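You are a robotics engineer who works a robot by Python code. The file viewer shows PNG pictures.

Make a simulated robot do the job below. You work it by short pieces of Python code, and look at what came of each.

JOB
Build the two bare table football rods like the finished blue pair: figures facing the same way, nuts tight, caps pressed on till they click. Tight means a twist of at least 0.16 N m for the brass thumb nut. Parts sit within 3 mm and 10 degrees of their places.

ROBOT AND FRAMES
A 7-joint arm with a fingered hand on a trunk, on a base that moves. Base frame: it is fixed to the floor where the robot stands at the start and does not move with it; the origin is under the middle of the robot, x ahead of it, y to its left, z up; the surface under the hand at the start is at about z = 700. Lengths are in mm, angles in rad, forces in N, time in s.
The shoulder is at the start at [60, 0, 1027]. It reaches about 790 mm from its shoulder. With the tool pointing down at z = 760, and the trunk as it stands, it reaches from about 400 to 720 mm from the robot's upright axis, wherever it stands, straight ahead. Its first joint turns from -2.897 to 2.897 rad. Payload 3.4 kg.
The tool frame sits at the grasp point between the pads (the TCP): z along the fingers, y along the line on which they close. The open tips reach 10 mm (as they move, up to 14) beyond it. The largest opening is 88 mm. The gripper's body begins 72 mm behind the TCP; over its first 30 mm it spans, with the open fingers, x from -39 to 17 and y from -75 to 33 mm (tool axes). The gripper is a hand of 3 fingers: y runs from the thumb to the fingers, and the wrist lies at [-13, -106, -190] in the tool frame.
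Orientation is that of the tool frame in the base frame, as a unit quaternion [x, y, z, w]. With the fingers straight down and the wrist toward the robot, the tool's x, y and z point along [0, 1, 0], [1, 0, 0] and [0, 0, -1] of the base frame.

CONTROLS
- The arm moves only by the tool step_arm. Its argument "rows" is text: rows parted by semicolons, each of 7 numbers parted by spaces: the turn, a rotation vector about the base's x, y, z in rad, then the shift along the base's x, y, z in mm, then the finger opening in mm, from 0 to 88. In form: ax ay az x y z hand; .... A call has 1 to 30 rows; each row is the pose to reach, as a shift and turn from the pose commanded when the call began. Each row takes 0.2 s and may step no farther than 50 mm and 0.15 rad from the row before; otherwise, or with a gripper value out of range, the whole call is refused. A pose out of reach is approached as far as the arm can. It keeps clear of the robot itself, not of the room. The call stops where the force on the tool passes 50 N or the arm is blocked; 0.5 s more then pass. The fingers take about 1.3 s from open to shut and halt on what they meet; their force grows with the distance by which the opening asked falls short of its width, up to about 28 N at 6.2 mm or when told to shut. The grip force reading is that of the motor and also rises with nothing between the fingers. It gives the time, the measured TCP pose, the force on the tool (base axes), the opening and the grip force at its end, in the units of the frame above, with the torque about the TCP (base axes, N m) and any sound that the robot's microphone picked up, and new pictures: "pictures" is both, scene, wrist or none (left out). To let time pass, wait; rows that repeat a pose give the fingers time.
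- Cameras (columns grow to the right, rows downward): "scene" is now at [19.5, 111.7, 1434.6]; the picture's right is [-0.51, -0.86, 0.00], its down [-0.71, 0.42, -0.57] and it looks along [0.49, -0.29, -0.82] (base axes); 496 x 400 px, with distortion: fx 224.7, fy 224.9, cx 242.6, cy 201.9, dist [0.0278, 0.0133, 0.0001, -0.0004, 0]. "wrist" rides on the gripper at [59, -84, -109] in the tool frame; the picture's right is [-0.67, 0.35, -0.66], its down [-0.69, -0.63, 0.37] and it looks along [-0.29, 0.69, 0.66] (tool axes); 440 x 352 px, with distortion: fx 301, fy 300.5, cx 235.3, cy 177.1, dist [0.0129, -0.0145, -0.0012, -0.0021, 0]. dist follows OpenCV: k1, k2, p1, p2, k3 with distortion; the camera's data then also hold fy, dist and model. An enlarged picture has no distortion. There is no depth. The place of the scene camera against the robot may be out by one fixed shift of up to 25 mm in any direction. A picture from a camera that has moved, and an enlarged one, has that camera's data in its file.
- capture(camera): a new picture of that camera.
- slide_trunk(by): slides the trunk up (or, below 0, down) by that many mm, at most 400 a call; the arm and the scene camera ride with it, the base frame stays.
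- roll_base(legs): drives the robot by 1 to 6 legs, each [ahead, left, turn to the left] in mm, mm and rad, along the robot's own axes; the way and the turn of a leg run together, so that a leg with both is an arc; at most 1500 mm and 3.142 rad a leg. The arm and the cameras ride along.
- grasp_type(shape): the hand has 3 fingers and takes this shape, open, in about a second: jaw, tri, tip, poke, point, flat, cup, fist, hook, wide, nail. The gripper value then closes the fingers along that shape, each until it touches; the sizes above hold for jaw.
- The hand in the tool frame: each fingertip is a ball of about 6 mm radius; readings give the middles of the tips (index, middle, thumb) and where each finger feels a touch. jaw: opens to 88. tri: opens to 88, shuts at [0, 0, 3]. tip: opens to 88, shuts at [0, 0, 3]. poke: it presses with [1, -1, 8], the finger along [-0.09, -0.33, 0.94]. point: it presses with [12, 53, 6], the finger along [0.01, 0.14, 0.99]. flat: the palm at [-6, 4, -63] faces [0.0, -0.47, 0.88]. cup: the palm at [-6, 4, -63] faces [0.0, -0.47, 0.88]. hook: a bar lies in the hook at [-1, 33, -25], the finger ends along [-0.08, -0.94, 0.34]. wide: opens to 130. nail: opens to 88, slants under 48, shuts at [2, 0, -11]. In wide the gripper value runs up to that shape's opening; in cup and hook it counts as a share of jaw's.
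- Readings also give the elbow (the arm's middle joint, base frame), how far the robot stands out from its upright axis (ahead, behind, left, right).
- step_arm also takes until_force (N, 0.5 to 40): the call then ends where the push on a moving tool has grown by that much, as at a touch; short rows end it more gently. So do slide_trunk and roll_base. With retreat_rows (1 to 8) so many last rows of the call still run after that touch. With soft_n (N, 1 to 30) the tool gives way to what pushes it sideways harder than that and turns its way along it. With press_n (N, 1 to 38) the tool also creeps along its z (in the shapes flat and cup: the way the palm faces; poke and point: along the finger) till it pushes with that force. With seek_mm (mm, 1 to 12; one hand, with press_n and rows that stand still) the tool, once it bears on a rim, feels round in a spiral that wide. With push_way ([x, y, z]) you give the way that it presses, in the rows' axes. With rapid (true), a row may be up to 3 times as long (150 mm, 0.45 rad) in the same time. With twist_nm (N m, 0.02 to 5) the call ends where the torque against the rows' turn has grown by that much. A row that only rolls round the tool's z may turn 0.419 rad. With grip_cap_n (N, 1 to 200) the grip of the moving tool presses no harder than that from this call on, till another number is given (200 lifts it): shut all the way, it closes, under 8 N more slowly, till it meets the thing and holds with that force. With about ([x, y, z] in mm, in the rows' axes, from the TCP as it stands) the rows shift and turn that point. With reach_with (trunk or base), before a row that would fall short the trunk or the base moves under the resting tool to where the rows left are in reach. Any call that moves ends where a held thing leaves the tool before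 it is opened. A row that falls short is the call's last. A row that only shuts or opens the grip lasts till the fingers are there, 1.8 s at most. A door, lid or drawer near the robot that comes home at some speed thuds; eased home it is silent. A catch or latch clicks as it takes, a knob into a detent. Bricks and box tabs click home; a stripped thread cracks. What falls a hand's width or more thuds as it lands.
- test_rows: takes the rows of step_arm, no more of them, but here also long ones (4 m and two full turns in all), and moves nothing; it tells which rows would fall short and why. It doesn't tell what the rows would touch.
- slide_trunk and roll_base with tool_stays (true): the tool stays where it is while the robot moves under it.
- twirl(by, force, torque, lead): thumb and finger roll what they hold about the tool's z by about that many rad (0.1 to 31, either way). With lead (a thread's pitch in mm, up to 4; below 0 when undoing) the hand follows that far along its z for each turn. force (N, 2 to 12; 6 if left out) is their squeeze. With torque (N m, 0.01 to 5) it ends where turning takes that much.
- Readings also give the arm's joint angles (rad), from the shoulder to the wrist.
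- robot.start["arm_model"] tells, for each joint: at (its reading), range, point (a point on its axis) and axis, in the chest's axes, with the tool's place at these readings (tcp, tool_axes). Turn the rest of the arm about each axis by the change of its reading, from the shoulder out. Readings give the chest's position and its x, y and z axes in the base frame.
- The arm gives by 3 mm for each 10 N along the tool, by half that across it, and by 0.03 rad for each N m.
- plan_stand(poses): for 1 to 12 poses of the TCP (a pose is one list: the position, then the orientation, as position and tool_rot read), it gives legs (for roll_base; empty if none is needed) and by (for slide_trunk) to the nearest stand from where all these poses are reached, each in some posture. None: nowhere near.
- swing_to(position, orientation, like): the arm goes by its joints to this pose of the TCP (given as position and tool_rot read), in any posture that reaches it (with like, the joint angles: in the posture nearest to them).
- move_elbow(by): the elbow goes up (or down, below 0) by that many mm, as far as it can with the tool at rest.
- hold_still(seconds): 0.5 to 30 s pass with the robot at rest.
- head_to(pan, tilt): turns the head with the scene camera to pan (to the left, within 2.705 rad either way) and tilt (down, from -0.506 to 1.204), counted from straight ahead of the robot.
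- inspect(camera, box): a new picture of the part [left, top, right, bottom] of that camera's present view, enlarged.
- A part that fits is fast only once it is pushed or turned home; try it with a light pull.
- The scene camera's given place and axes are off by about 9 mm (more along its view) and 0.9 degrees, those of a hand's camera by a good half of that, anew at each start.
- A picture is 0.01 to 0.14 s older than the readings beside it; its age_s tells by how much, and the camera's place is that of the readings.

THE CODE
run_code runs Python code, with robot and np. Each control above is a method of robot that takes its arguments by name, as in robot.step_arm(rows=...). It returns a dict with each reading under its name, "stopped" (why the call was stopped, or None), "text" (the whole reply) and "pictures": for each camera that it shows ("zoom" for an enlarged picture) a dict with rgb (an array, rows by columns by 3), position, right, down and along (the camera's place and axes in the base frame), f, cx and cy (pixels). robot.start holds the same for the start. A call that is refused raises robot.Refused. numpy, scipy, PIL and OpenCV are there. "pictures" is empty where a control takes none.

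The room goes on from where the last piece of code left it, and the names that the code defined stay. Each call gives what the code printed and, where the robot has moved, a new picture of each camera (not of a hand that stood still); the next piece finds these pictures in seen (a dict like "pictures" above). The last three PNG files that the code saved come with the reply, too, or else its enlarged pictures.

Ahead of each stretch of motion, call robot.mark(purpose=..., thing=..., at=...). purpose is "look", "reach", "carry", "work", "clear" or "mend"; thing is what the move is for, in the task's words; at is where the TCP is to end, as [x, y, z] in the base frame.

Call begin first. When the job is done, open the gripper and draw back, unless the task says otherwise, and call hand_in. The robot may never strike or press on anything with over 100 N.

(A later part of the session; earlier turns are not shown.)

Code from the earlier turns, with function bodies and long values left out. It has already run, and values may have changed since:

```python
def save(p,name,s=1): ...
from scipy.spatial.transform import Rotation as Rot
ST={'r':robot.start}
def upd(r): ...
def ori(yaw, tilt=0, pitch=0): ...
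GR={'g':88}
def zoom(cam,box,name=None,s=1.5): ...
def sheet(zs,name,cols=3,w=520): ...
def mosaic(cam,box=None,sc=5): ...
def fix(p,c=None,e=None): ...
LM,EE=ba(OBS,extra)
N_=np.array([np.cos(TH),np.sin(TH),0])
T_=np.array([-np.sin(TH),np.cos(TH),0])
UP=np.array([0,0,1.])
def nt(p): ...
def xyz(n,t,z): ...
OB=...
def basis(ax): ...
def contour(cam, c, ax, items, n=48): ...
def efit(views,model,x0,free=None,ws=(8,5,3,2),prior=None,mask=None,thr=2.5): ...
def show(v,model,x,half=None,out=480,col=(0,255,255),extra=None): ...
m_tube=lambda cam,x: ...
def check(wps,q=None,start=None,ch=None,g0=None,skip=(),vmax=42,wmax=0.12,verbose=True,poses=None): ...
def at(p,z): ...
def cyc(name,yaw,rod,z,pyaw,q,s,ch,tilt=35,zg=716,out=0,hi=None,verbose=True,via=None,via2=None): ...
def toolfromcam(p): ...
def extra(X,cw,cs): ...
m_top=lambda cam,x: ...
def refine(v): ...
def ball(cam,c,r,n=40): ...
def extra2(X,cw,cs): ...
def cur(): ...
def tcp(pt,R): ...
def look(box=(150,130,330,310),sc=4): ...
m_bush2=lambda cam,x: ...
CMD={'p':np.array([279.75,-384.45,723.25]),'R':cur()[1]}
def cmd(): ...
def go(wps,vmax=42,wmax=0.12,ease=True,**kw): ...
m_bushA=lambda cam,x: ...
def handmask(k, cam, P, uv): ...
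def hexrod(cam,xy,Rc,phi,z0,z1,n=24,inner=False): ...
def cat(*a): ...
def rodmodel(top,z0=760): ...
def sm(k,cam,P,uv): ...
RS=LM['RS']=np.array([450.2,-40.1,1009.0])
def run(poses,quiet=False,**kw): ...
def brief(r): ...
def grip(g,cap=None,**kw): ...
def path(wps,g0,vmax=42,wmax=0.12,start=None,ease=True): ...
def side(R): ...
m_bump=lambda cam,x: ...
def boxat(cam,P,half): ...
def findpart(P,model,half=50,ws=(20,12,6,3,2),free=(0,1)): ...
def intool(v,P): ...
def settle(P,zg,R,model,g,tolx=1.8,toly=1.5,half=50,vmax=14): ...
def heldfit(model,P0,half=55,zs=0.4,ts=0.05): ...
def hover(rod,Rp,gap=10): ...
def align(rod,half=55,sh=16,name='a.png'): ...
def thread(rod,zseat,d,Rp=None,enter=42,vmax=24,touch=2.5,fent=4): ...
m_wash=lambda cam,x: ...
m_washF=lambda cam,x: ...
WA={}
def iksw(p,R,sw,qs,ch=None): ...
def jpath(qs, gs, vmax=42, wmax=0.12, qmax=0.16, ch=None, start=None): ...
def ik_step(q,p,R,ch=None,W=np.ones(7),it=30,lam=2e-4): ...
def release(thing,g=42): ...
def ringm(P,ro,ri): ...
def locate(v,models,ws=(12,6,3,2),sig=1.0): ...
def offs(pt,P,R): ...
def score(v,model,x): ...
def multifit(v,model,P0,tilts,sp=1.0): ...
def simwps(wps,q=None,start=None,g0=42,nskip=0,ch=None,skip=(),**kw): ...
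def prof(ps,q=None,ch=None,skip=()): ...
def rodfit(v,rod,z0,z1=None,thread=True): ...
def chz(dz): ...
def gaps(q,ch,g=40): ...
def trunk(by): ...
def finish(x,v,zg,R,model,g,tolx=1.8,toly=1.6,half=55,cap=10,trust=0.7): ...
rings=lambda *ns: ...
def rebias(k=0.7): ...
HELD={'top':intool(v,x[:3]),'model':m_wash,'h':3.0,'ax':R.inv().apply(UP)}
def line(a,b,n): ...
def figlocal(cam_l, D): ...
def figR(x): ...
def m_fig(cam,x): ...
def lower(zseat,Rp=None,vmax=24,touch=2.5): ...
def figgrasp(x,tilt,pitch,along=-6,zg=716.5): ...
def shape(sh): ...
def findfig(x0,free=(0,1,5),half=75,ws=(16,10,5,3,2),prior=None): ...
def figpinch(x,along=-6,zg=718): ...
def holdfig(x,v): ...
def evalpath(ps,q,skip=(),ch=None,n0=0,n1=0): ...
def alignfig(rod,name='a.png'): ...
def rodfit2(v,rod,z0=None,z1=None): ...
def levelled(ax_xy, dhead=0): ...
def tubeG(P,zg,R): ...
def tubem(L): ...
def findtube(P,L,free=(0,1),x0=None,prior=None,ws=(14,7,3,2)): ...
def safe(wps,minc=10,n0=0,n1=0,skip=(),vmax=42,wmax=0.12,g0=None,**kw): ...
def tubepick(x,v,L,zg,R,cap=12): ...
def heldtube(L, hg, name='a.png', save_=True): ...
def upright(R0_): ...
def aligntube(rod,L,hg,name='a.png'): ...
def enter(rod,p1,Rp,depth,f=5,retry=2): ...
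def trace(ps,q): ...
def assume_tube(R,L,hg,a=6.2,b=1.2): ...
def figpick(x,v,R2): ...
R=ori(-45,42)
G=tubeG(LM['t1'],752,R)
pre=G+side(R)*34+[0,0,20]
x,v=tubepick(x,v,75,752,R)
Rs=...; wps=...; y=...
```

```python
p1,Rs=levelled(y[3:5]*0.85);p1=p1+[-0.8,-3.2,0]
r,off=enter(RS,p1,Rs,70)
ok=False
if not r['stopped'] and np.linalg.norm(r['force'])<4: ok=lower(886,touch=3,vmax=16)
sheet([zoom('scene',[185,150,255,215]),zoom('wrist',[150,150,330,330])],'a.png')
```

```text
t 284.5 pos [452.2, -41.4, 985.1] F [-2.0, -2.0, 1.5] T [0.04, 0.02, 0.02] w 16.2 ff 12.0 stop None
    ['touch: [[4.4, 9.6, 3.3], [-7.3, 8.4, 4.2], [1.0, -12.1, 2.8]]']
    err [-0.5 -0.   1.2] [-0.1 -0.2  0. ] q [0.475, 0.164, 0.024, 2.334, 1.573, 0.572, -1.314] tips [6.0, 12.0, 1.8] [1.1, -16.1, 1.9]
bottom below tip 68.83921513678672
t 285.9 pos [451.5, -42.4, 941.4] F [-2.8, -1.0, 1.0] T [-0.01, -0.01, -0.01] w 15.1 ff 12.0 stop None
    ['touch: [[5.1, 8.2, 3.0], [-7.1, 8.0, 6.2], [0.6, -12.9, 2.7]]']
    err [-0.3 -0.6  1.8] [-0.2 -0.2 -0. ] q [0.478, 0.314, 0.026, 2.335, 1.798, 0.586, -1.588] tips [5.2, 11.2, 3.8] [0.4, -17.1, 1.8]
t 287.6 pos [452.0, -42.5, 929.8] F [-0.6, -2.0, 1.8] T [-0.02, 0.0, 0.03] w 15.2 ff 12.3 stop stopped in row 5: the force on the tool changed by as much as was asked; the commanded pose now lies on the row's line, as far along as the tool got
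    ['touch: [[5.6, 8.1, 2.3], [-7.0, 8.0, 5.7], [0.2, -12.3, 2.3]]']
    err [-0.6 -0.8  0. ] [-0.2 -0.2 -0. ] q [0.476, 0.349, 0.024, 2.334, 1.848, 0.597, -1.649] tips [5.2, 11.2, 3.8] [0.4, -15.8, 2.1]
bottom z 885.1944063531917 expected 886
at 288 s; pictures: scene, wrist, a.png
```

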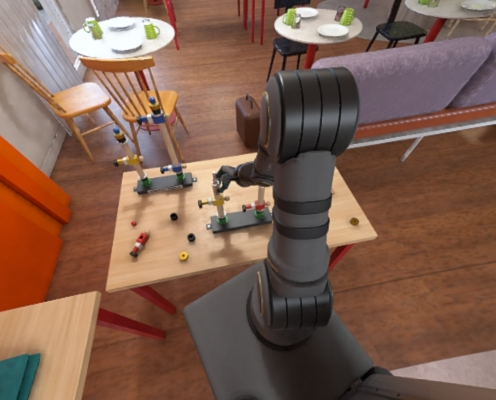

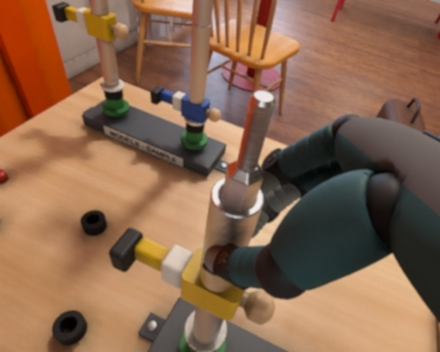

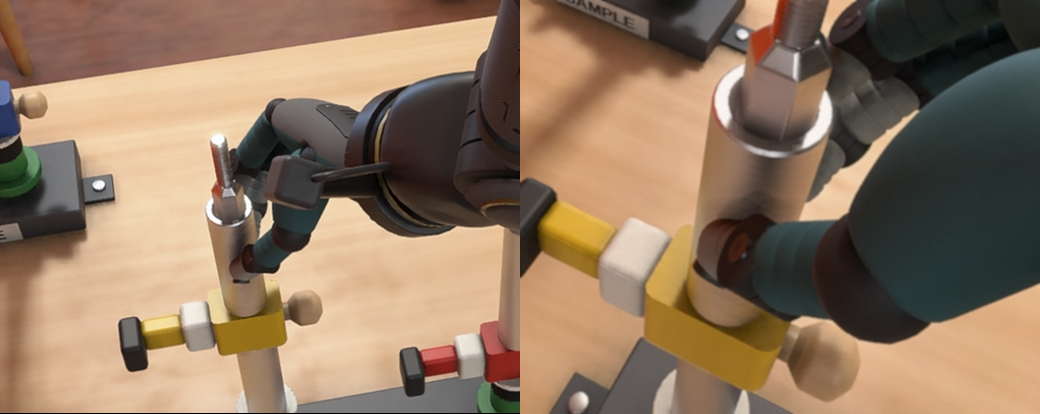

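```python
OB['tubeS']=(at(RS,785),at(RS,953),11)
def washgrasp(xw,yaw,tilt,dz=0.4):
    nrm=np.array([xw[3],xw[4],1]);nrm/=np.linalg.norm(nrm);w=np.cross(UP,nrm);Rt=Rot.from_rotvec(w/np.linalg.norm(w)*np.arcsin(np.linalg.norm(w)))
    R=Rt*ori(yaw,tilt);c=xw[:3]-nrm*1.5+[0,0,dz];return R,c,nrm
R,c,nrm=washgrasp(WA['wa4'],-99,31);G=tcp(c,R)
for h in (21.5,28): print([nt(c+R.apply([0,s*h,0])) for s in (1,-1)])
Rn=cmd()[1];q0=np.array(ST['r']['joint angles'])
wps=[(cmd()[0]+side(Rn)*10+[0,0,50],Rn,42),(xyz(445,98,1040),ori(-20,40),44),(xyz(520,30,1105),ori(-30,30),46),(xyz(560,-150,1090),ori(-62,18),50),(G+[0,0,200],R,60),(G+[0,0,45],R,70)]
ps=path(wps,42)+path([(G,R,46)],46,start=(G+[0,0,45],R));q=prof(ps);print(evalpath(ps,q0,n0=4)[1:])
Rs=ori(-17,31);Hs=tcp(at(RS,1022),Rs)
w2=[(G+[0,0,150],R,30),(xyz(555,-160,1080),ori(-62,18),30),(xyz(520,20,1100),ori(-28,28),30),(Hs+N_*22-T_*8+[0,0,34],Rs,30),(Hs,Rs,30)]
ps2=path(w2,30,start=(G,R));q2=prof(ps2,q);print(evalpath(ps2,q)[1:])
```

```text
[array([ 542.6, -369.7,  716.4]), array([ 534.9, -327.4,  717.4])]
[array([ 543.7, -376.1,  716.3]), array([ 533.8, -321. ,  717.5])]
7tubeS/48 11RS/48 12RS/48 35RT/23 44RT/23 59RT/23 62RT/44 56RT/46 60RT/46 75RT/46 97RT/46 120RT/49 127RT/49 136RT/49 149RT/49 145RT/14 134RT/13 113RT/12 87RT/11 70RT/11 56RT/9 51RT/9 48RT/8 48RT/8 49RT/8 50RT/8
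  q [0.62, 1.54, -0.6, 0.97, 0.4, 0.22, 0.93] sw 37
(44.5, np.float64(0.2359186549655008), np.float64(0.01759764035980835), np.float64(0.24932929801525516))
49RT/8 48RT/8 53RT/9 65RT/9 86RT/11 112RT/12 127RT/14 136RT/15 137RT/49 125RT/49 117RT/49 110RT/49 105RT/44 84RT/46 67RT/46 58RT/46 58RT/44 62RT/23 56RT/23 47RS/48 26RS/48 17RS/48 14RS/40
  q [0.58, 0.0, 0.16, 2.34, 1.34, 0.52, -1.07] sw -0
(14.3, np.float64(0.22842061411888315), np.float64(0.015367168878956115), np.float64(0.16525525797515128))
at 288 s; pictures: none, as the robot has not moved
```

```python
release('short spacer tube',42);rebias(0.5)
robot.mark(purpose='reach',thing='white washer (leaning, right)',at=[float(v) for v in G])
r=safe(wps,n0=3,minc=20)
shape('tip')
def findwash(xw,half=50):
    v=look(boxat('wrist',xw[:3],half),5);x,e=efit([v],m_wash,xw[:5],free=[0,1],ws=(16,8,4,2),mask=handmask);x2,e2=efit([v],m_wash,x,free=[0,1,3,4],ws=(4,2),mask=handmask)
    print('washer shift',x2[:3]-xw[:3],'tilt n,t',np.degrees(np.arctan(nt(np.array([x2[3],x2[4],0]))[:2])),e2);return x,x2,v
x,x2,v=findwash(WA['wa4']);save(show(v,m_wash,x2,out=600),'a.png')
```

```text
plan: rows 24 clear 35.2 margin 0.24 err 0.0 dq 0.25 sw 34 [0.6, 1.38, -0.57, 1.11, 0.38, 0.23, 0.87]
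t 294.4 pos [391.0, -507.6, 763.7] F [-0.1, -0.3, 0.3] T [-0.01, 0.04, 0.01] w 69.8 ff 0.0 stop None
    err [-1.3 -0.9 -0.7] [0.  0.2 0.3] q [0.607, 1.372, -0.565, 1.115, 0.38, 0.222, 0.855] tips [4.7, 40.2, 3.6] [1.0, -40.9, 3.3]
tip [[-0.1, 47.9, 1.0], [-8.1, -3.0, -34.7], [-0.1, -49.7, 1.2]]
Traceback (most recent call last):
  File "code105", line 9, in <module>
    x,x2,v=findwash(WA['wa4']);save(show(v,m_wash,x2,out=600),'a.png')
           ~~~~~~~~^^^^^^^^^^^
  File "code105", line 7, in findwash
    v=look(boxat('wrist',xw[:3],half),5);x,e=efit([v],m_wash,xw[:5],free=[0,1],ws=(16,8,4,2),mask=handmask);x2,e2=efit([v],m_wash,x,free=[0,1,3,4],ws=(4,2),mask=handmask)
           ~~~~~^^^^^^^^^^^^^^^^^^^^^
  File "code31", line 52, in boxat
    p=dict(ST['r']['pictures']['wrist'] if cam=='wrist' else robot.capture(camera='scene')['pictures']['scene'],cam=cam);u=proj(fix(p),P);return (u[0]-half,u[1]-half,u[0]+half,u[1]+half)
           ~~~~~~~~~~~~~~~~~~~^^^^^^^^^
KeyError: 'wrist'
at 295 s; pictures: scene, wrist
```

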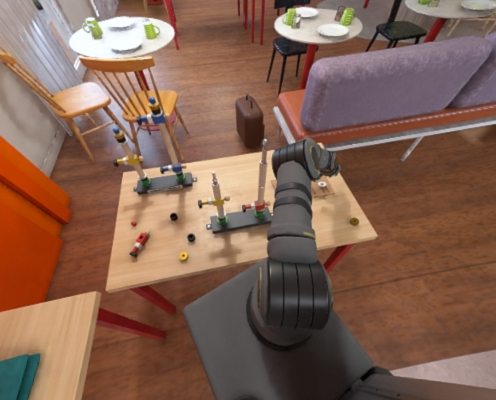

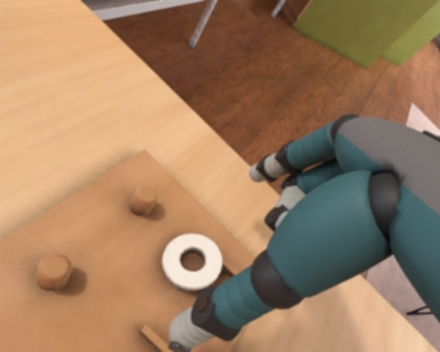

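```python
def shape(sh):
    r=upd(robot.grasp_type(shape=sh));GR['g']=88;cur();print(sh,r['fingertips']);return r
cur()
m_wash2=lambda cam,x:contour(cam,x[:3],[x[3],x[4],1],[('c',18.0,-0.4,'back'),('c',17.8,0,'front'),('c',7.7,-0.5,'all'),('c',18.0,-2.8,'front')])
def findwash(xw,half=50):
    v=look(boxat('wrist',xw[:3],half),5);x,e=efit([v],m_wash2,xw[:5],free=[0,1],ws=(16,8,4,2),mask=handmask);x2,e2=efit([v],m_wash2,x,ws=(5,3,2),mask=handmask)
    print('fixed height: shift',x[:3]-xw[:3],e,'| free: shift',x2[:3]-xw[:3],'tilt n,t',np.degrees(np.arctan(nt(np.array([x2[3],x2[4],0]))[:2])),e2,'| reading - cam',np.array(ST['r']['position'])-toolfromcam(v)[0]);return x,x2,v
x,x2,v=findwash(WA['wa4']);save(show(v,m_wash2,x2,out=600),'a.png')
```

```text
fixed height: shift [-1.8 -1.4  0. ] (0.51, 106, 122) | free: shift [-1.6 -1.2  0.6] tilt n,t [18.   2.9] (0.39, 120, 125) | reading - cam [ 1.4  2.1 -0.7]
at 295 s; pictures: a.png
```

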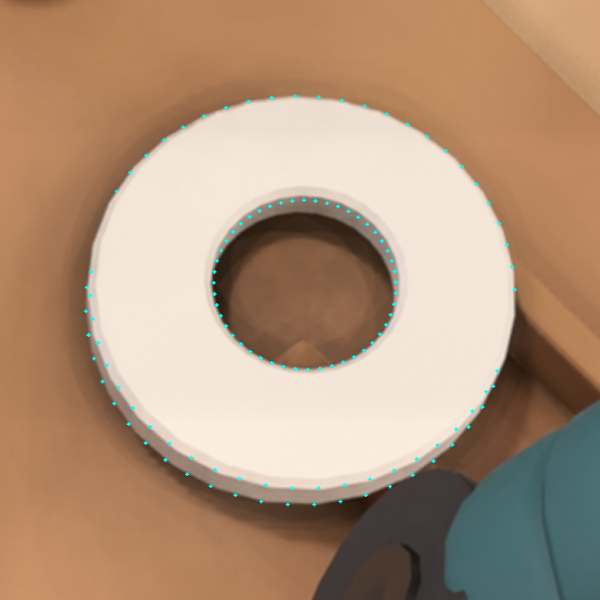

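```python
def washoff(xx,v,R,dz=0.3):
    nrm=np.array([xx[3],xx[4],1]);nrm/=np.linalg.norm(nrm);c=xx[:3]-1.5*nrm+dz*nrm;pw,Rw=toolfromcam(v);d=c-(pw+Rw.apply([0,0,2.7]));yv=Rw.apply([0,1,0])
    o=np.array([d@np.cross(nrm,yv),d@yv,d@nrm]);print('washer - pinch: across %.1f along %.1f normal %.1f'%tuple(o),'pinch axis out of plane %.1f deg'%np.degrees(yv@nrm));return d,o
xm=(x+x2)/2;d,o=washoff(xm,v,R);T=0.6*(cmd()[0]+d)+0.4*G
r=go([((cmd()[0]+T)/2,R,56),(T+[0,0,0.5],R,46)],vmax=9)
x,x2,v=findwash(xm,55);xm=(x+x2*2)/3;d,o=washoff(xm,v,R);save(show(v,m_wash2,x2,out=600,half=330),'a.png')
```

```text
washer - pinch: across 14.4 along 0.1 normal -42.3 pinch axis out of plane -0.2 deg
t 297.6 pos [392.0, -506.5, 718.8] F [0.4, 0.1, 0.8] T [-0.05, 0.01, -0.02] w 42.2 ff 0.2 stop None
    err [ 0.  -0.6 -1.8] [0.1 0.2 0.3] q [0.625, 1.529, -0.59, 0.976, 0.4, 0.215, 0.913] tips [-0.3, 26.1, 4.9] [0.3, -27.8, 3.0]
fixed height: shift [2.  0.9 0. ] (0.66, 94, 122) | free: shift [ 1.8  0.5 -0.6] tilt n,t [18.6  2.5] (0.37, 84, 125) | reading - cam [-0.1  2.7  0.2]
washer - pinch: across -0.3 along -0.8 normal 0.6 pinch axis out of plane -0.2 deg
at 298 s; pictures: scene, wrist, a.png
```

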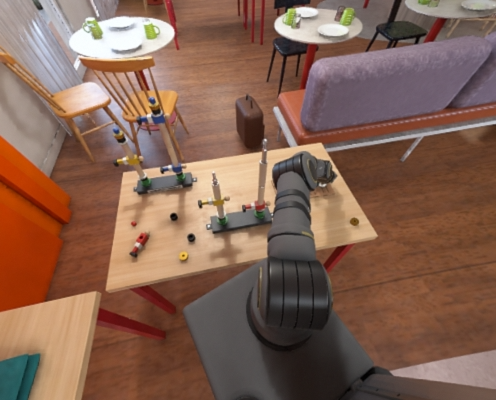

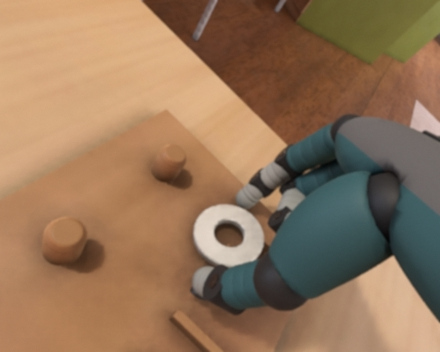

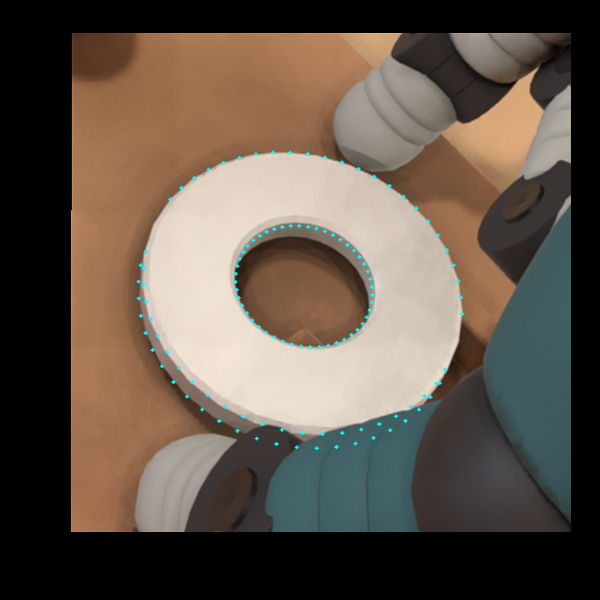

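```python
r=grip(0,cap=8)
x,x2,v=findwash(x2,58);pw,Rw=toolfromcam(v);ax=np.array([x2[3],x2[4],1]);ax/=np.linalg.norm(ax)
HELD.clear();HELD.update(top=Rw.inv().apply(x2[:3]-pw),ax=Rw.inv().apply(ax),h=3.0,model=m_wash2);print(HELD['top'],HELD['ax'].round(2).tolist());save(show(v,m_wash2,x2,out=600,half=330),'a.png')
```

```text
t 298.8 pos [391.9, -506.6, 718.6] F [0.4, -0.4, 0.0] T [0.02, -0.01, 0.02] w 28.0 ff 7.8 stop None
    ['mean force: [-0.04, -0.12, -0.02]', 'touch: [[-0.1, 15.1, 3.1], -, [1.3, -17.1, 2.8]]']
    err [-0.1 -0.7 -2. ] [0.1 0.1 0.3] q [0.625, 1.531, -0.59, 0.974, 0.4, 0.215, 0.913] tips [0.3, 19.5, 3.5] [0.2, -21.2, 3.0]
fixed height: shift [-0.3  0.4  0. ] (0.48, 62, 122) | free: shift [-0.2  0.5  0.2] tilt n,t [19.2  3.2] (0.52, 78, 125) | reading - cam [-0.1  2.7  0.1]
[ 0.5 -1.2  0.8] [0.53, -0.01, -0.85]
at 299 s; pictures: scene, wrist, a.png
```

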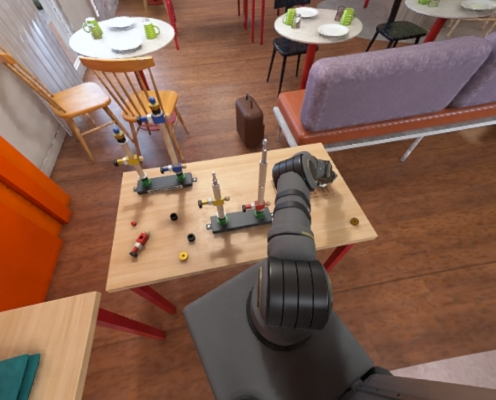

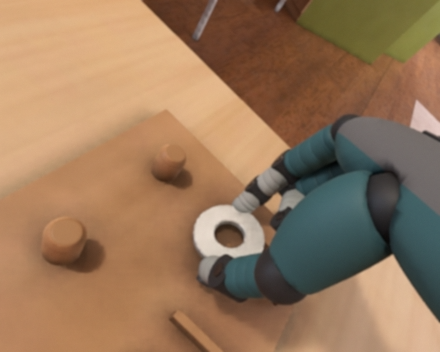

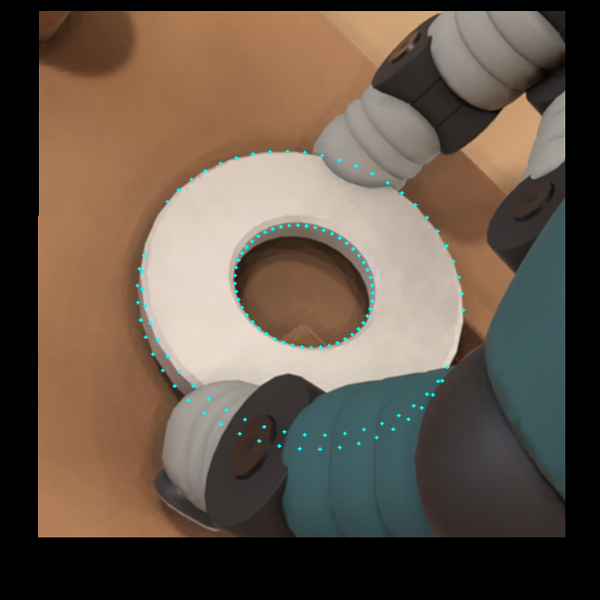

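```python
rebias(0.5);Rs=upright(ori(-17,32));H=hover(RS,Rs,gap=12)
w2=[(cmd()[0]+[0,0,150],R,0),(xyz(555,-160,1080),ori(-62,18),0),(xyz(520,20,1100),ori(-28,28),0),(H+N_*22-T_*8+[0,0,34],Rs,0),(H,Rs,0)]
robot.mark(purpose='carry',thing='white washer onto the short rod',at=[float(v) for v in at(RS,964)])
r=safe(w2,g0=30,minc=20,n1=3,pictures='both')
def align2(rod,half=60,name='a.png'):
    p,Rc=cur();P0=p+Rc.apply(HELD['top']);a=Rc.apply(HELD['ax']);mod=HELD['model'];v=look(boxat('wrist',P0-[0,0,HELD['h']/2+6],half+8),4);pw,Rw=toolfromcam(v)
    s=mosaic('scene',boxat('scene',P0-[0,0,30],27),6);tl=[a[:2]/a[2]+np.tan(np.radians(k))*side(Rc)[:2] for k in (-8,0,8)]
    A=multifit(v,mod,pw+Rw.apply(HELD['top']),tl,sp=0.3);B=multifit(s,mod,P0,tl,sp=0.5);x,xs=A[1],B[1]
    print('wrist: moved in hand',x[:3]-pw-Rw.apply(HELD['top']),'tilt',np.degrees(x[3:]),A[2],'scene tilt',np.degrees(xs[3:]),B[2])
    y,m1=rodfit2(v,rod);ys,m2=rodfit2(s,rod);h=HELD['h'];bot=lambda x:x[:3]-h*np.array([x[3],x[4],1])
    top=(Rw.inv().apply(x[:3]-pw)+HELD['top'])/2;HELD['top']=top;d0=p+Rc.apply(top)-h*a-rod;d1=bot(x)-at(y,rod[2]);d2=bot(xs)-at(ys,rod[2])
    print('bottom - rod: arm',d0,'wrist',d1,'scene',d2,'tracking',p-CMD['p'])
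    sheet([show(v,mod,x,out=600,half=290,extra=m1(fix(v),y)[0]),show(s,mod,xs,out=600,half=130,extra=m2(fix(s),ys)[0])],name,w=600)
    return (d0+d1+d2)/3-0.5*(p-CMD['p']),(x[3:]+xs[3:])/2
d,tl_=align2(RS);print(d)
```

```text
plan: rows 23 clear 47.3 margin 0.24 err 0.0 dq 0.16 sw -0 [0.58, 0.01, 0.16, 2.33, 1.33, 0.53, -1.05]
t 304.0 pos [451.2, -39.0, 1023.8] F [-0.1, -0.5, -1.7] T [-0.01, 0.0, 0.0] w 26.3 ff 8.1 stop None
    ['touch: [[-0.2, 16.3, 3.7], -, [0.0, -18.8, 3.3]]']
    err [-0.   2.4 -0.4] [-0.3 -0.2 -0.1] q [0.56, 0.01, 0.143, 2.332, 1.342, 0.524, -1.054] tips [0.3, 19.5, 3.5] [0.2, -21.2, 3.0]
wrist: moved in hand [ 0.4  0.1 -0. ] tilt [-0.1 -1.1] (0.46, 83, 128) scene tilt [-1.1 -1.4] (0.38, 69, 128)
  rod seen 0.7 to the left (0.25, 8, 65)
  rod seen 0.0 to the left (0.27, 33, 65)
bottom - rod: arm [ 0.2  2.4 11.6] wrist [ 0.1  2.  11.8] scene [ 1.7  2.7 11.5] tracking [-0.   2.4 -0.4]
[ 0.7  1.2 11.8]
at 304 s; pictures: scene, wrist, a.png
```

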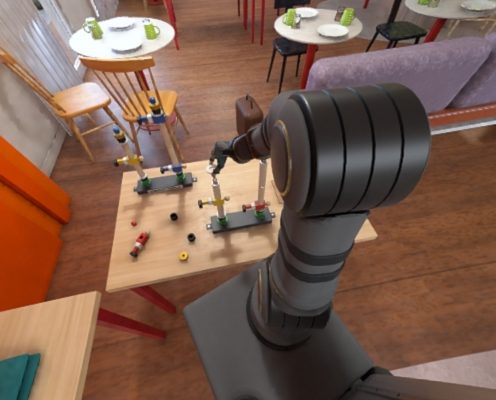

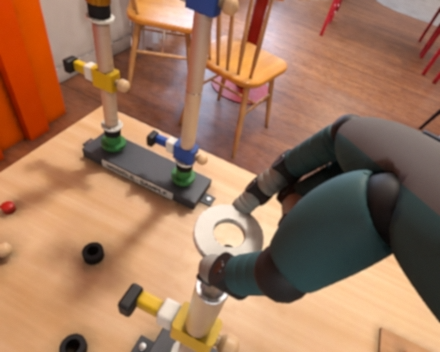

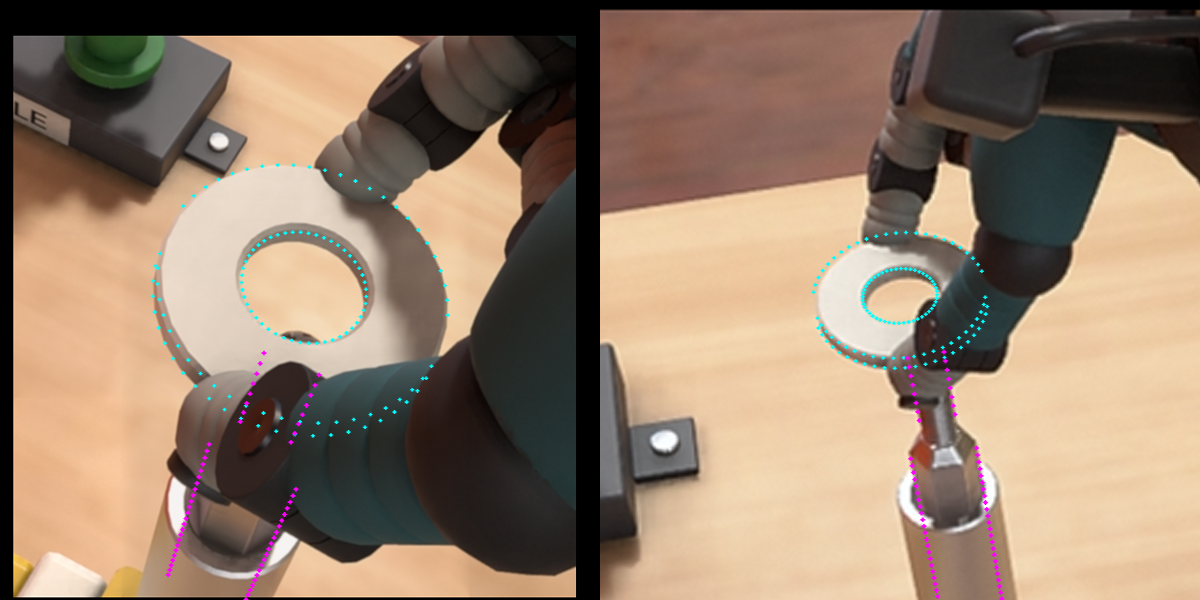

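```python
def seat(rod,zseat,d,f=3.5):
    p,Rc=cmd();p=p-[d[0],d[1],0];off=HELD['h']-Rc.apply(HELD['top'])[2]
    ps=path([(p+[0,0,-5],Rc,0),(at(p,zseat+off+8),Rc,0)],0,vmax=5,ease=False)+[(at(p,zseat+off+k),Rc,0) for k in (5,2.5,0,-2,-4)]
    r=run(ps,until_force=f);zb=cur()[0][2]-off;print('bottom z %.1f expected %.1f'%(zb,zseat));return abs(zb-zseat)<2.5
ok=seat(RS,960.5,[0.8,1.7])
sheet([zoom('scene',[192,155,242,200]),zoom('wrist',[160,170,310,305])],'a.png')
```

```text
t 308.0 pos [450.1, -41.3, 962.6] F [-0.2, 0.8, 2.2] T [0.02, 0.0, 0.04] w 27.5 ff 7.6 stop stopped in row 16: the force on the tool changed by as much as was asked; the commanded pose now lies on the row's line, as far along as the tool got
    ['touch: [[-0.5, 15.9, 3.1], -, [1.4, -18.3, 2.6]]']
    err [0.2 1.2 0. ] [-0.3 -0.2 -0.1] q [0.565, 0.202, 0.141, 2.361, 1.71, 0.501, -1.503] tips [0.3, 19.5, 3.5] [-0.1, -22.1, 1.3]
bottom z 959.8 expected 960.5
at 308 s; pictures: scene, wrist, a.png
```

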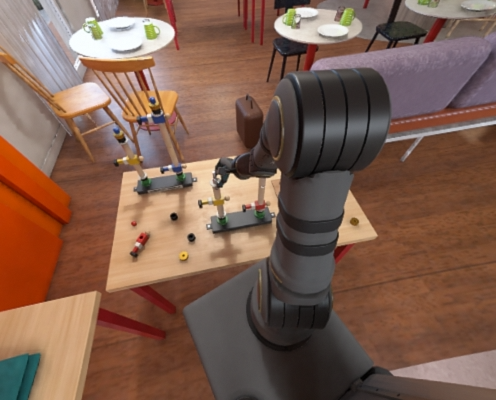

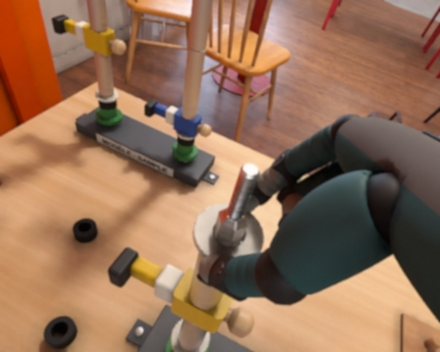

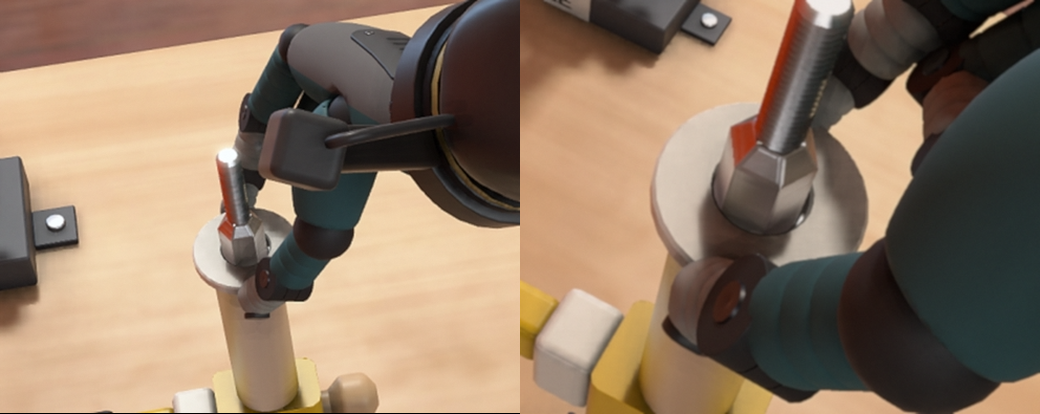

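```python
OB['washS']=(at(RS,961),at(RS,962),18)
R=ori(-22,30);G=tcp(at(LM['B'],711),R);Rn=cmd()[1]
wps=[(cmd()[0]+side(Rn)*6+[0,0,62],Rn,46),(xyz(425,135,1050),ori(-18,31),46),(xyz(400,230,990),ori(-20,30),46),(G+[0,0,150],R,46),(G+[0,0,26],R,46)]
ps=path(wps,46)+path([(G,R,40)],46,start=(G+[0,0,26],R));q=prof(ps);print(evalpath(ps,np.array(ST['r']['joint angles']),n0=3)[1:])
Rs=ori(-17,30);Hs=tcp(at(RS,1030),Rs)
w2=[(G+[0,0,200],R,30),(xyz(405,215,1030),ori(-20,30),30),(Hs+T_*30-N_*8+[0,0,18],Rs,30),(Hs,Rs,30)]
ps2=path(w2,30,start=(G,R));q2=prof(ps2,q);print(evalpath(ps2,q)[1:])
```

```text
6washS/48 13RS/48 26RS/40 36RS/40 52RS/39 63RS/35 63RS/24 55RS/24! 41fig2/38! 18fig2/36! 6fig2/34! 18fig2/33! 34fig2/24! 45fig2/24! 49fig2/24! 48stand/35! 45stand/35!
  q [-0.6, 1.24, -0.37, 2.07, 2.86, 0.92, -1.89] sw 28
(6.7, np.float64(0.0), np.float64(70.56449770529282), np.float64(0.8966782949854646))
50stand/36! 38fig2/24! 11fig2/33! 1fig2/34 16fig2/36 42fig2/39 54RS/24 65RS/24 73RS/36 61RS/39 40RS/40 27RS/40 20RS/40 19RS/40
  q [-1.27, -0.89, -1.42, 2.33, 1.99, -0.42, -2.13] sw -53
(1.3, np.float64(0.0), np.float64(65.44935614620809), np.float64(0.4553132294786426))
at 308 s; pictures: none, as the robot has not moved
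```

```python
q0=np.array(ST['r']['joint angles']);best=[]
for yaw in (-20,-35):
  for mid in ((450,140,1055,-25,10,450,240,980,-30,-20),(470,150,1055,-30,5,470,250,980,-35,-25),(440,150,1050,-40,15,430,250,980,-40,-15)):
    R=ori(yaw,-30);G=tcp(at(LM['B'],711),R)
    wps=[(cmd()[0]+side(Rn)*6+[0,0,62],Rn,46),(xyz(*mid[:3]),ori(*mid[3:5]),46),(xyz(*mid[5:8]),ori(*mid[8:10]),46),(G+[0,0,130],R,46),(G+[0,0,26],R,46)]
    ps=path(wps,46)+path([(G,R,40)],46,start=(G+[0,0,26],R));o=evalpath(ps,q0,n0=3)
    Rs=ori(-45,-30);Hs=tcp(at(RS,1030),Rs);w2=[(G+[0,0,200],R,30),(xyz(415,215,1030),ori(-40,-30),30),(Hs+T_*30+[0,0,18],Rs,30),(Hs,Rs,30)]
    o2=evalpath(path(w2,30,start=(G,R)),o[0],n1=3)
    print(yaw,len(ps),o[0].round(2).tolist(),np.round(o[1:],2).tolist(),'|',o2[0].round(2).tolist(),np.round(o2[1:],2).tolist());best.append((wps,R,G))
```

```text
-20 21 [-0.18, 1.32, 0.45, 1.58, -1.72, 1.17, 1.94] [33.4, 0.21, 0.02, 0.56] | [0.34, 0.39, 0.69, 1.86, -1.08, 1.36, 1.4] [38.1, 0.49, 0.02, 0.12]
-20 22 [-0.26, 1.28, 0.35, 1.58, -1.64, 1.09, 1.95] [29.9, 0.21, 0.02, 0.63] | [0.2, 0.35, 0.52, 1.86, -1.03, 1.31, 1.37] [38.1, 0.54, 0.02, 0.13]
-20 21 [1.94, -1.47, 2.41, 1.58, -0.04, 0.46, 1.2] [30.8, 0.0, 5.57, 0.62] | [1.92, -0.66, 1.92, 1.86, -0.23, 0.95, 0.85] [38.1, 0.03, 0.02, 0.16]
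-35 21 [-0.2, 1.38, 0.46, 1.4, -1.51, 1.26, 1.94] [29.8, 0.21, 0.02, 0.56] | [0.35, 0.39, 0.7, 1.86, -1.09, 1.36, 1.4] [33.8, 0.47, 0.01, 0.12]
-35 22 [-0.27, 1.35, 0.37, 1.4, -1.42, 1.2, 1.93] [29.8, 0.21, 0.02, 0.63] | [0.22, 0.36, 0.54, 1.86, -1.03, 1.31, 1.37] [33.8, 0.52, 0.01, 0.12]
-35 21 [2.08, -1.47, 2.48, 1.4, -0.06, 0.73, 1.32] [29.5, 0.0, 4.86, 0.59] | [1.97, -0.59, 2.01, 1.86, -0.34, 0.97, 0.93] [33.8, 0.03, 0.02, 0.11]
at 308 s; pictures: none, as the robot has not moved
```

```python
R=ori(-25,-30);G=tcp(at(LM['B'],711),R)
wps=[(cmd()[0]+side(Rn)*6+[0,0,62],Rn,46),(xyz(495,140,1060),ori(-26,8),46),(xyz(485,245,975),ori(-30,-24),46),(G+[0,0,120],R,46),(G+[0,0,26],R,46)]
p=cmd()[0];robot.mark(purpose='clear',thing='white washer',at=[float(v) for v in p+[0,0,62]]);grip(46,quiet=True);rebias(0.4)
robot.mark(purpose='reach',thing='black bumper on the left',at=[float(v) for v in G])
r=safe(wps,n0=3,minc=20,wmax=0.1)
x,v=findpart(LM['B'],m_bump,half=60);save(show(v,m_bump,x),'a.png')
```

```text
plan: rows 21 clear 29.8 margin 0.21 err 0.0 dq 0.52 sw -9 [-0.43, 1.17, 0.16, 1.59, -1.35, 0.99, 1.9]
t 314.9 pos [457.9, 94.2, 738.8] F [-0.1, 0.4, 1.3] T [0.03, 0.04, 0.01] w 46.1 ff 0.0 stop None
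    err [-0.2 -0.3 -0.3] [-0.2 -0.3  0.1] q [-0.408, 1.166, 0.183, 1.609, -1.386, 1.002, 1.92] tips [0.1, 29.7, 3.0] [0.8, -29.8, 2.9]
found [458.4  92.2 717.6] shift [ 0.9 -1.   0. ] (0.67, 126, 138)
at 315 s; pictures: scene, wrist, a.png
```

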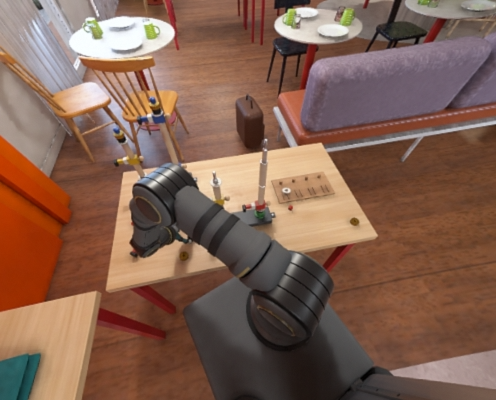

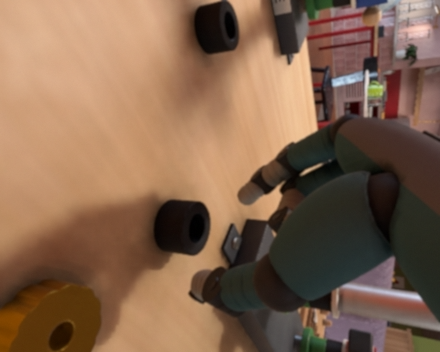

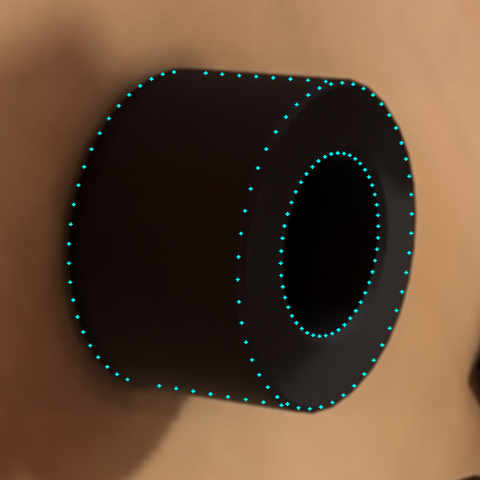

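```python
x,v,ok=finish(x,v,711,R,m_bump,40,tolx=2.2,toly=2.0,half=60,trust=0.5)
x,v=heldfit(m_bump,x[:3],half=62);save(show(v,m_bump,x),'b.png')
if ok and 19<ST['r']['width']<26:
    HELD.clear();HELD.update(top=intool(v,x[:3]),model=m_bump,h=17.3,ax=R.inv().apply(UP));rebias(0.4)
    Rs=ori(-42,-30);H=hover(RS,Rs,gap=11)
    robot.mark(purpose='carry',thing='black bumper onto the short rod',at=[float(v) for v in at(RS,975)])
    r=safe([(cmd()[0]+[0,0,200],R,0),(xyz(415,215,1030),ori(-38,-30),0),(H+T_*30+[0,0,18],Rs,0),(H,Rs,0)],g0=25,n1=3,minc=20,pictures='both')
def align3(rod,half=62,name='a.png'):
    # hand camera only
    p,Rc=cur();P0=p+Rc.apply(HELD['top']);a=Rc.apply(HELD['ax']);mod=HELD['model'];v=look(boxat('wrist',P0-[0,0,HELD['h']/2+14],half+20),4);pw,Rw=toolfromcam(v)
    A=multifit(v,mod,pw+Rw.apply(HELD['top']),[a[:2]/a[2]+np.tan(np.radians(k))*side(Rc)[:2] for k in (-6,0,6)],sp=0.3);x=A[1]
    print('moved in hand',x[:3]-pw-Rw.apply(HELD['top']),'tilt',np.degrees(x[3:]),A[2])
    y,m1=rodfit2(v,rod,z0=rod[2]-44);h=HELD['h'];top=(Rw.inv().apply(x[:3]-pw)+HELD['top'])/2;HELD['top']=top
    d0=p+Rc.apply(top)-h*a-rod;d1=pw+Rw.apply(top)-h*a-at(y,rod[2]);print('bottom - rod: arm',d0,'wrist',d1,'tracking',p-CMD['p'])
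    save(show(v,mod,x,out=700,half=380,extra=m1(fix(v),y)[0]),name);return (d0+d1)/2-0.4*(p-CMD['p']),x[3:]
d,tl_=align3(RS);print(d)
```

```text
part - pinch: across -0.5 along 1.3 height -26.6
t 316.2 pos [458.0, 90.9, 713.3] F [0.0, -0.4, 0.3] T [0.01, 0.04, -0.02] w 39.5 ff 0.1 stop None
    err [-0.5 -1.9  0.3] [-0.3 -0.2  0. ] q [-0.421, 1.253, 0.164, 1.539, -1.4, 0.983, 1.939] tips [-0.5, 25.7, 3.5] [0.0, -27.3, 2.5]
found [459.   92.1 717.6] shift [ 0.7 -0.1  0. ] (0.42, 92, 138)
part - pinch: across 0.9 along 0.0 height -0.6
t 317.8 pos [458.0, 90.8, 713.2] F [0.6, -0.1, 0.7] T [0.0, -0.02, 0.01] w 23.9 ff 7.5 stop None
    ['mean force: [0.12, -0.05, 0.15]', 'touch: [[1.0, 12.9, 2.0], -, [2.0, -13.4, 1.1]]']
    err [-0.5 -2.   0.2] [-0.2 -0.3  0.1] q [-0.421, 1.253, 0.164, 1.541, -1.401, 0.983, 1.939] tips [0.5, 15.5, 3.4] [0.2, -17.9, 1.8]
held [460.4  94.6 718.9] tilt [ 0.8 -2.3] (0.32, 97, 144) tool [-0.4  0.1 -5.7]
plan: rows 14 clear 35.7 margin 0.65 err 0.0 dq 0.13 sw -4 [-0.04, 0.28, 0.22, 1.91, -0.96, 1.19, 1.3]
t 321.2 pos [449.6, -41.3, 1035.1] F [-0.6, 0.4, -0.2] T [0.01, 0.03, -0.01] w 22.4 ff 10.4 stop None
    ['touch: [[1.8, 13.4, 2.1], -, [1.5, -13.0, 1.5]]']
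    err [1.  0.6 2.6] [-0.   0.  -0.1] q [-0.04, 0.278, 0.23, 1.902, -0.958, 1.201, 1.293] tips [0.7, 15.8, 3.7] [-0.6, -18.0, 1.1]
moved in hand [ 0.9  0.5 -0.1] tilt [ 0.6 -2.1] (0.38, 96, 144)
  rod seen -0.1 to the left (0.69, 62, 65)
bottom - rod: arm [ 1.5  0.8 13.5] wrist [ 1.4  0.8 13.2] tracking [1.  0.6 2.6]
[ 1.   0.6 12.3]
at 321 s; pictures: scene, wrist, b.png, a.png
```

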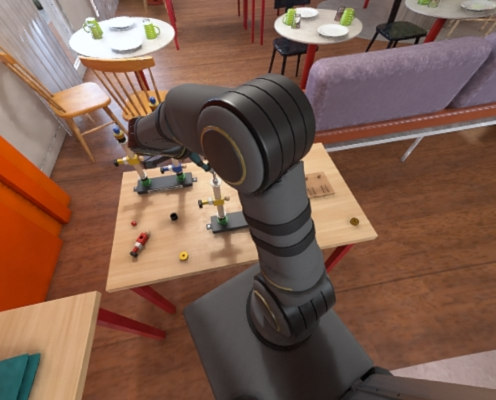

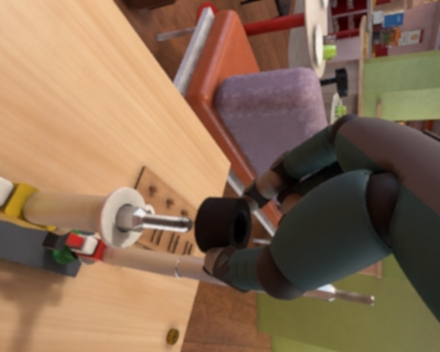

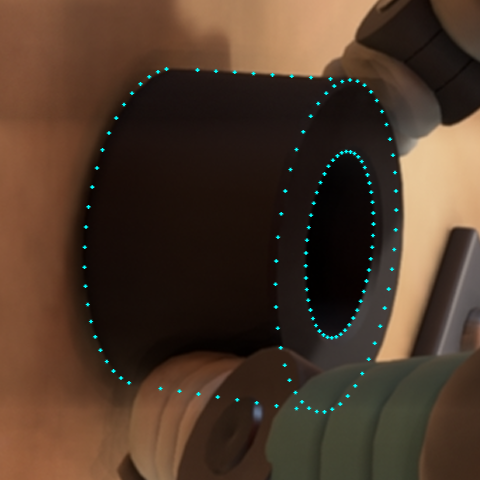

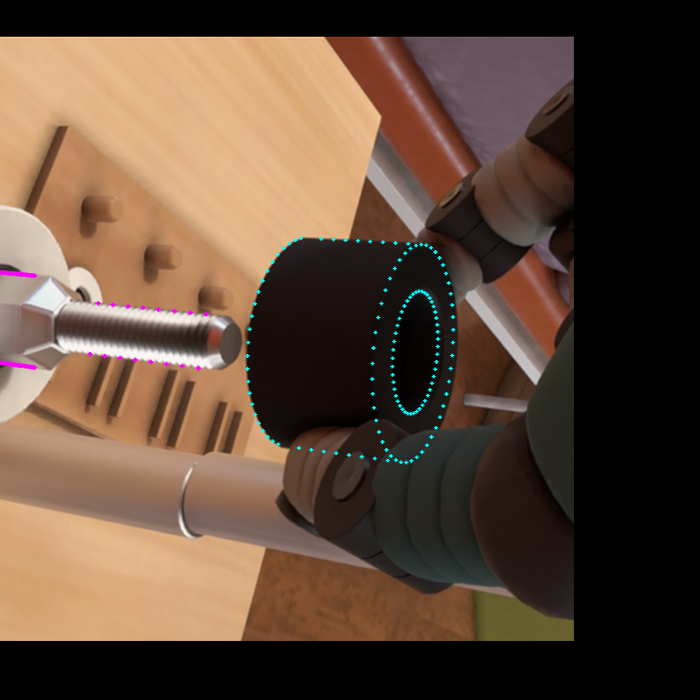

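```python
ok=seat(RS,963.3,[0.9,0.0],f=4)
sheet([zoom('wrist',[120,150,310,310])],'a.png',w=700)
```

```text
t 324.0 pos [448.5, -39.6, 986.3] F [0.1, -1.8, -0.6] T [-0.05, -0.03, -0.01] w 22.0 ff 9.8 stop stopped in row 12: the force on the tool changed by as much as was asked; the commanded pose now lies on the row's line, as far along as the tool got
    ['touch: [[0.4, 13.5, 2.3], -, [0.6, -12.8, 1.1]]']
    err [0.9 1.7 0. ] [ 0.1 -0.1  0.1] q [-0.061, 0.368, 0.208, 1.951, -1.023, 1.127, 1.424] tips [0.9, 15.5, 2.6] [-0.6, -18.0, 1.1]
bottom z 974.6 expected 963.3
at 324 s; pictures: scene, wrist, a.png
```

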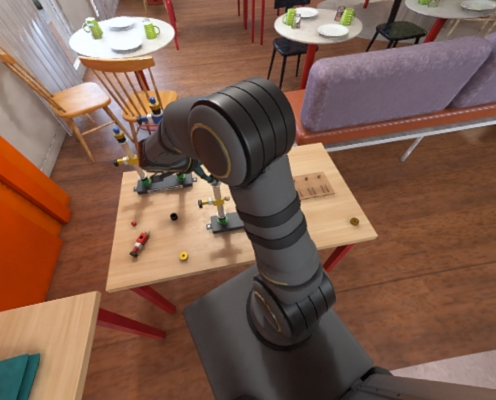

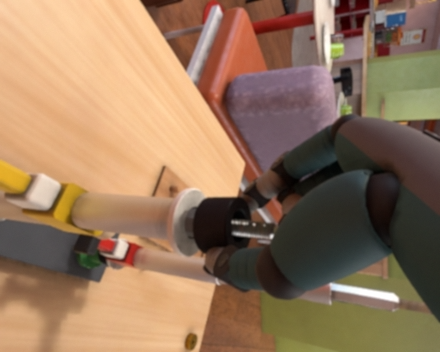

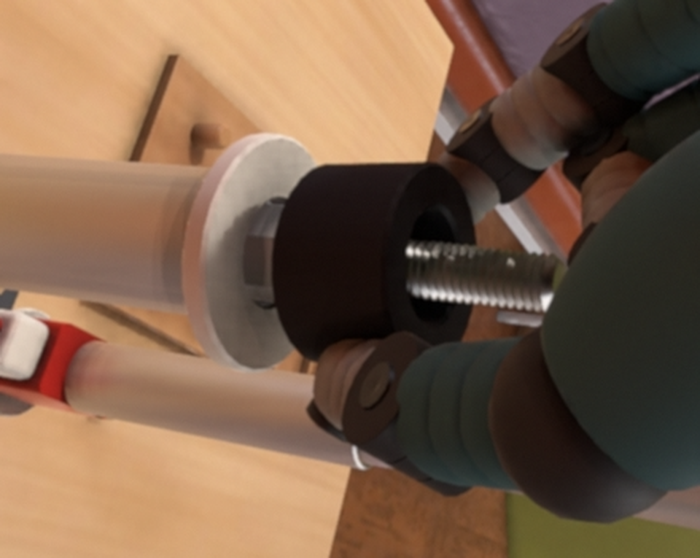

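```python
print(cur()); print(cmd()); print(HELD); print(OB)
```

```text
(array([448.4, -40.2, 986.9]), Rotation.from_matrix(array([[ 0.6,  0.7, -0.3],
                            [ 0.6, -0.7, -0.4],
                            [-0.5, -0. , -0.9]])))
(array([447.5, -41.9, 986.9]), Rotation.from_matrix(array([[ 0.6,  0.7, -0.3],
                            [ 0.6, -0.7, -0.4],
                            [-0.5,  0. , -0.9]])))
{'top': array([ 0.1,  0.3, -5.9]), 'model': <function <lambda> at 0x7f85d509b1a0>, 'h': 17.3, 'ax': array([-0.5,  0. , -0.9])}
{'RS': (array([449.4, -40.2, 700. ]), array([ 449.4,  -40.2, 1002. ]), 8), 'RT': (array([ 399.9, -181.6,  700. ]), array([ 399.9, -181.6, 1092. ]), 8), 'mS': ([795, 156, 700], [795, 156, 1010], 20), 'mT': ([745, 15, 700], [745, 15, 1100], 20), 'mf1': ([736, -13, 1037], [770, 88, 1037], 20), 'mf2': ([736, -13, 797], [770, 88, 797], 20), 'mf3': ([785, 128, 872], [820, 230, 872], 20), 'stand': (array([ 387.3, -215.9,  705. ]), array([461. ,  -6.5, 705. ]), 30), 'stackT': (array([ 399.7, -181.6,  735. ]), array([ 399.7, -181.6,  770. ]), 22), 'stackS': (array([450.2, -40.1, 735. ]), array([450.2, -40.1, 768. ]), 20), 'fig1': (array([ 389.7, -209.9,  795. ]), array([ 420.3, -123.1,  795. ]), 17), 'tubeT': (array([ 399.7, -181.6,  810. ]), array([ 399.7, -181.6, 1014. ]), 11), 'tubeS': (array([450.2, -40.1, 785. ]), array([450.2, -40.1, 953. ]), 11), 'fig2': (array([440.2, -68.4, 871. ]), array([470.8,  18.4, 871. ]), 17), 'washS': (array([450.2, -40.1, 961. ]), array([450.2, -40.1, 962. ]), 18)}
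at 324 s; pictures: none, as the robot has not moved
```

```python
v=look(boxat('wrist',np.array([450,-40,985.]),60),4)
print(type(v), v.keys() if isinstance(v,dict) else None)
import PIL.Image as I
I.fromarray(np.asarray(v['rgb']).astype('uint8')).save('a.png')
r=robot.capture(camera='scene'); I.fromarray(r['pictures']['scene']['rgb']).resize((992,800)).save('b.png')
print(ST['r']['force'],ST['r']['text'])
```

```text
<class 'dict'> dict_keys(['rgb', 'position', 'right', 'down', 'along', 'f', 'cx', 'cy', 'cam', 'tool', 'tips'])
[0.1, -1.8, -0.6] t: 324.0
position: [448.5, -39.6, 986.3]
tool_rot: [0.883, 0.393, -0.235, 0.105]
force: [0.1, -1.8, -0.6]
wrist_torque: [-0.05, -0.03, -0.01]
width: 22.0
finger_force: 9.8
shape: tip
fingertips: [[0.9, 15.5, 2.6], [-6.8, -1.8, -49.0], [-0.6, -18.0, 1.1]]
touch: [[0.4, 13.5, 2.3], -, [0.6, -12.8, 1.1]]
joint angles: [-0.061, 0.368, 0.208, 1.951, -1.023, 1.127, 1.424]
elbow: [183.5, 14.3, 1341.4]
joints allow a turn about the tool's z of: [1.745, -3.142]
trunk travel left (down, up): [-585.0, 5.0]
robot x, y, heading: [0.3, -2.5, -0.004]
stands out: [505.0, 245.0, 237.0, 237.0]
chest position: [-0.3, 0.5, 1110.0]
chest axes: [[1.0, 0.0, 0.0001], [0.0, 1.0, -0.0004], [-0.0001, 0.0004, 1.0]]
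head pan, tilt: [-0.536, 0.97]
stopped in row 12: the force on the tool changed by as much as was asked; the commanded pose now lies on the row's line, as far along as the tool got
at 324 s; pictures: a.png, b.png
```

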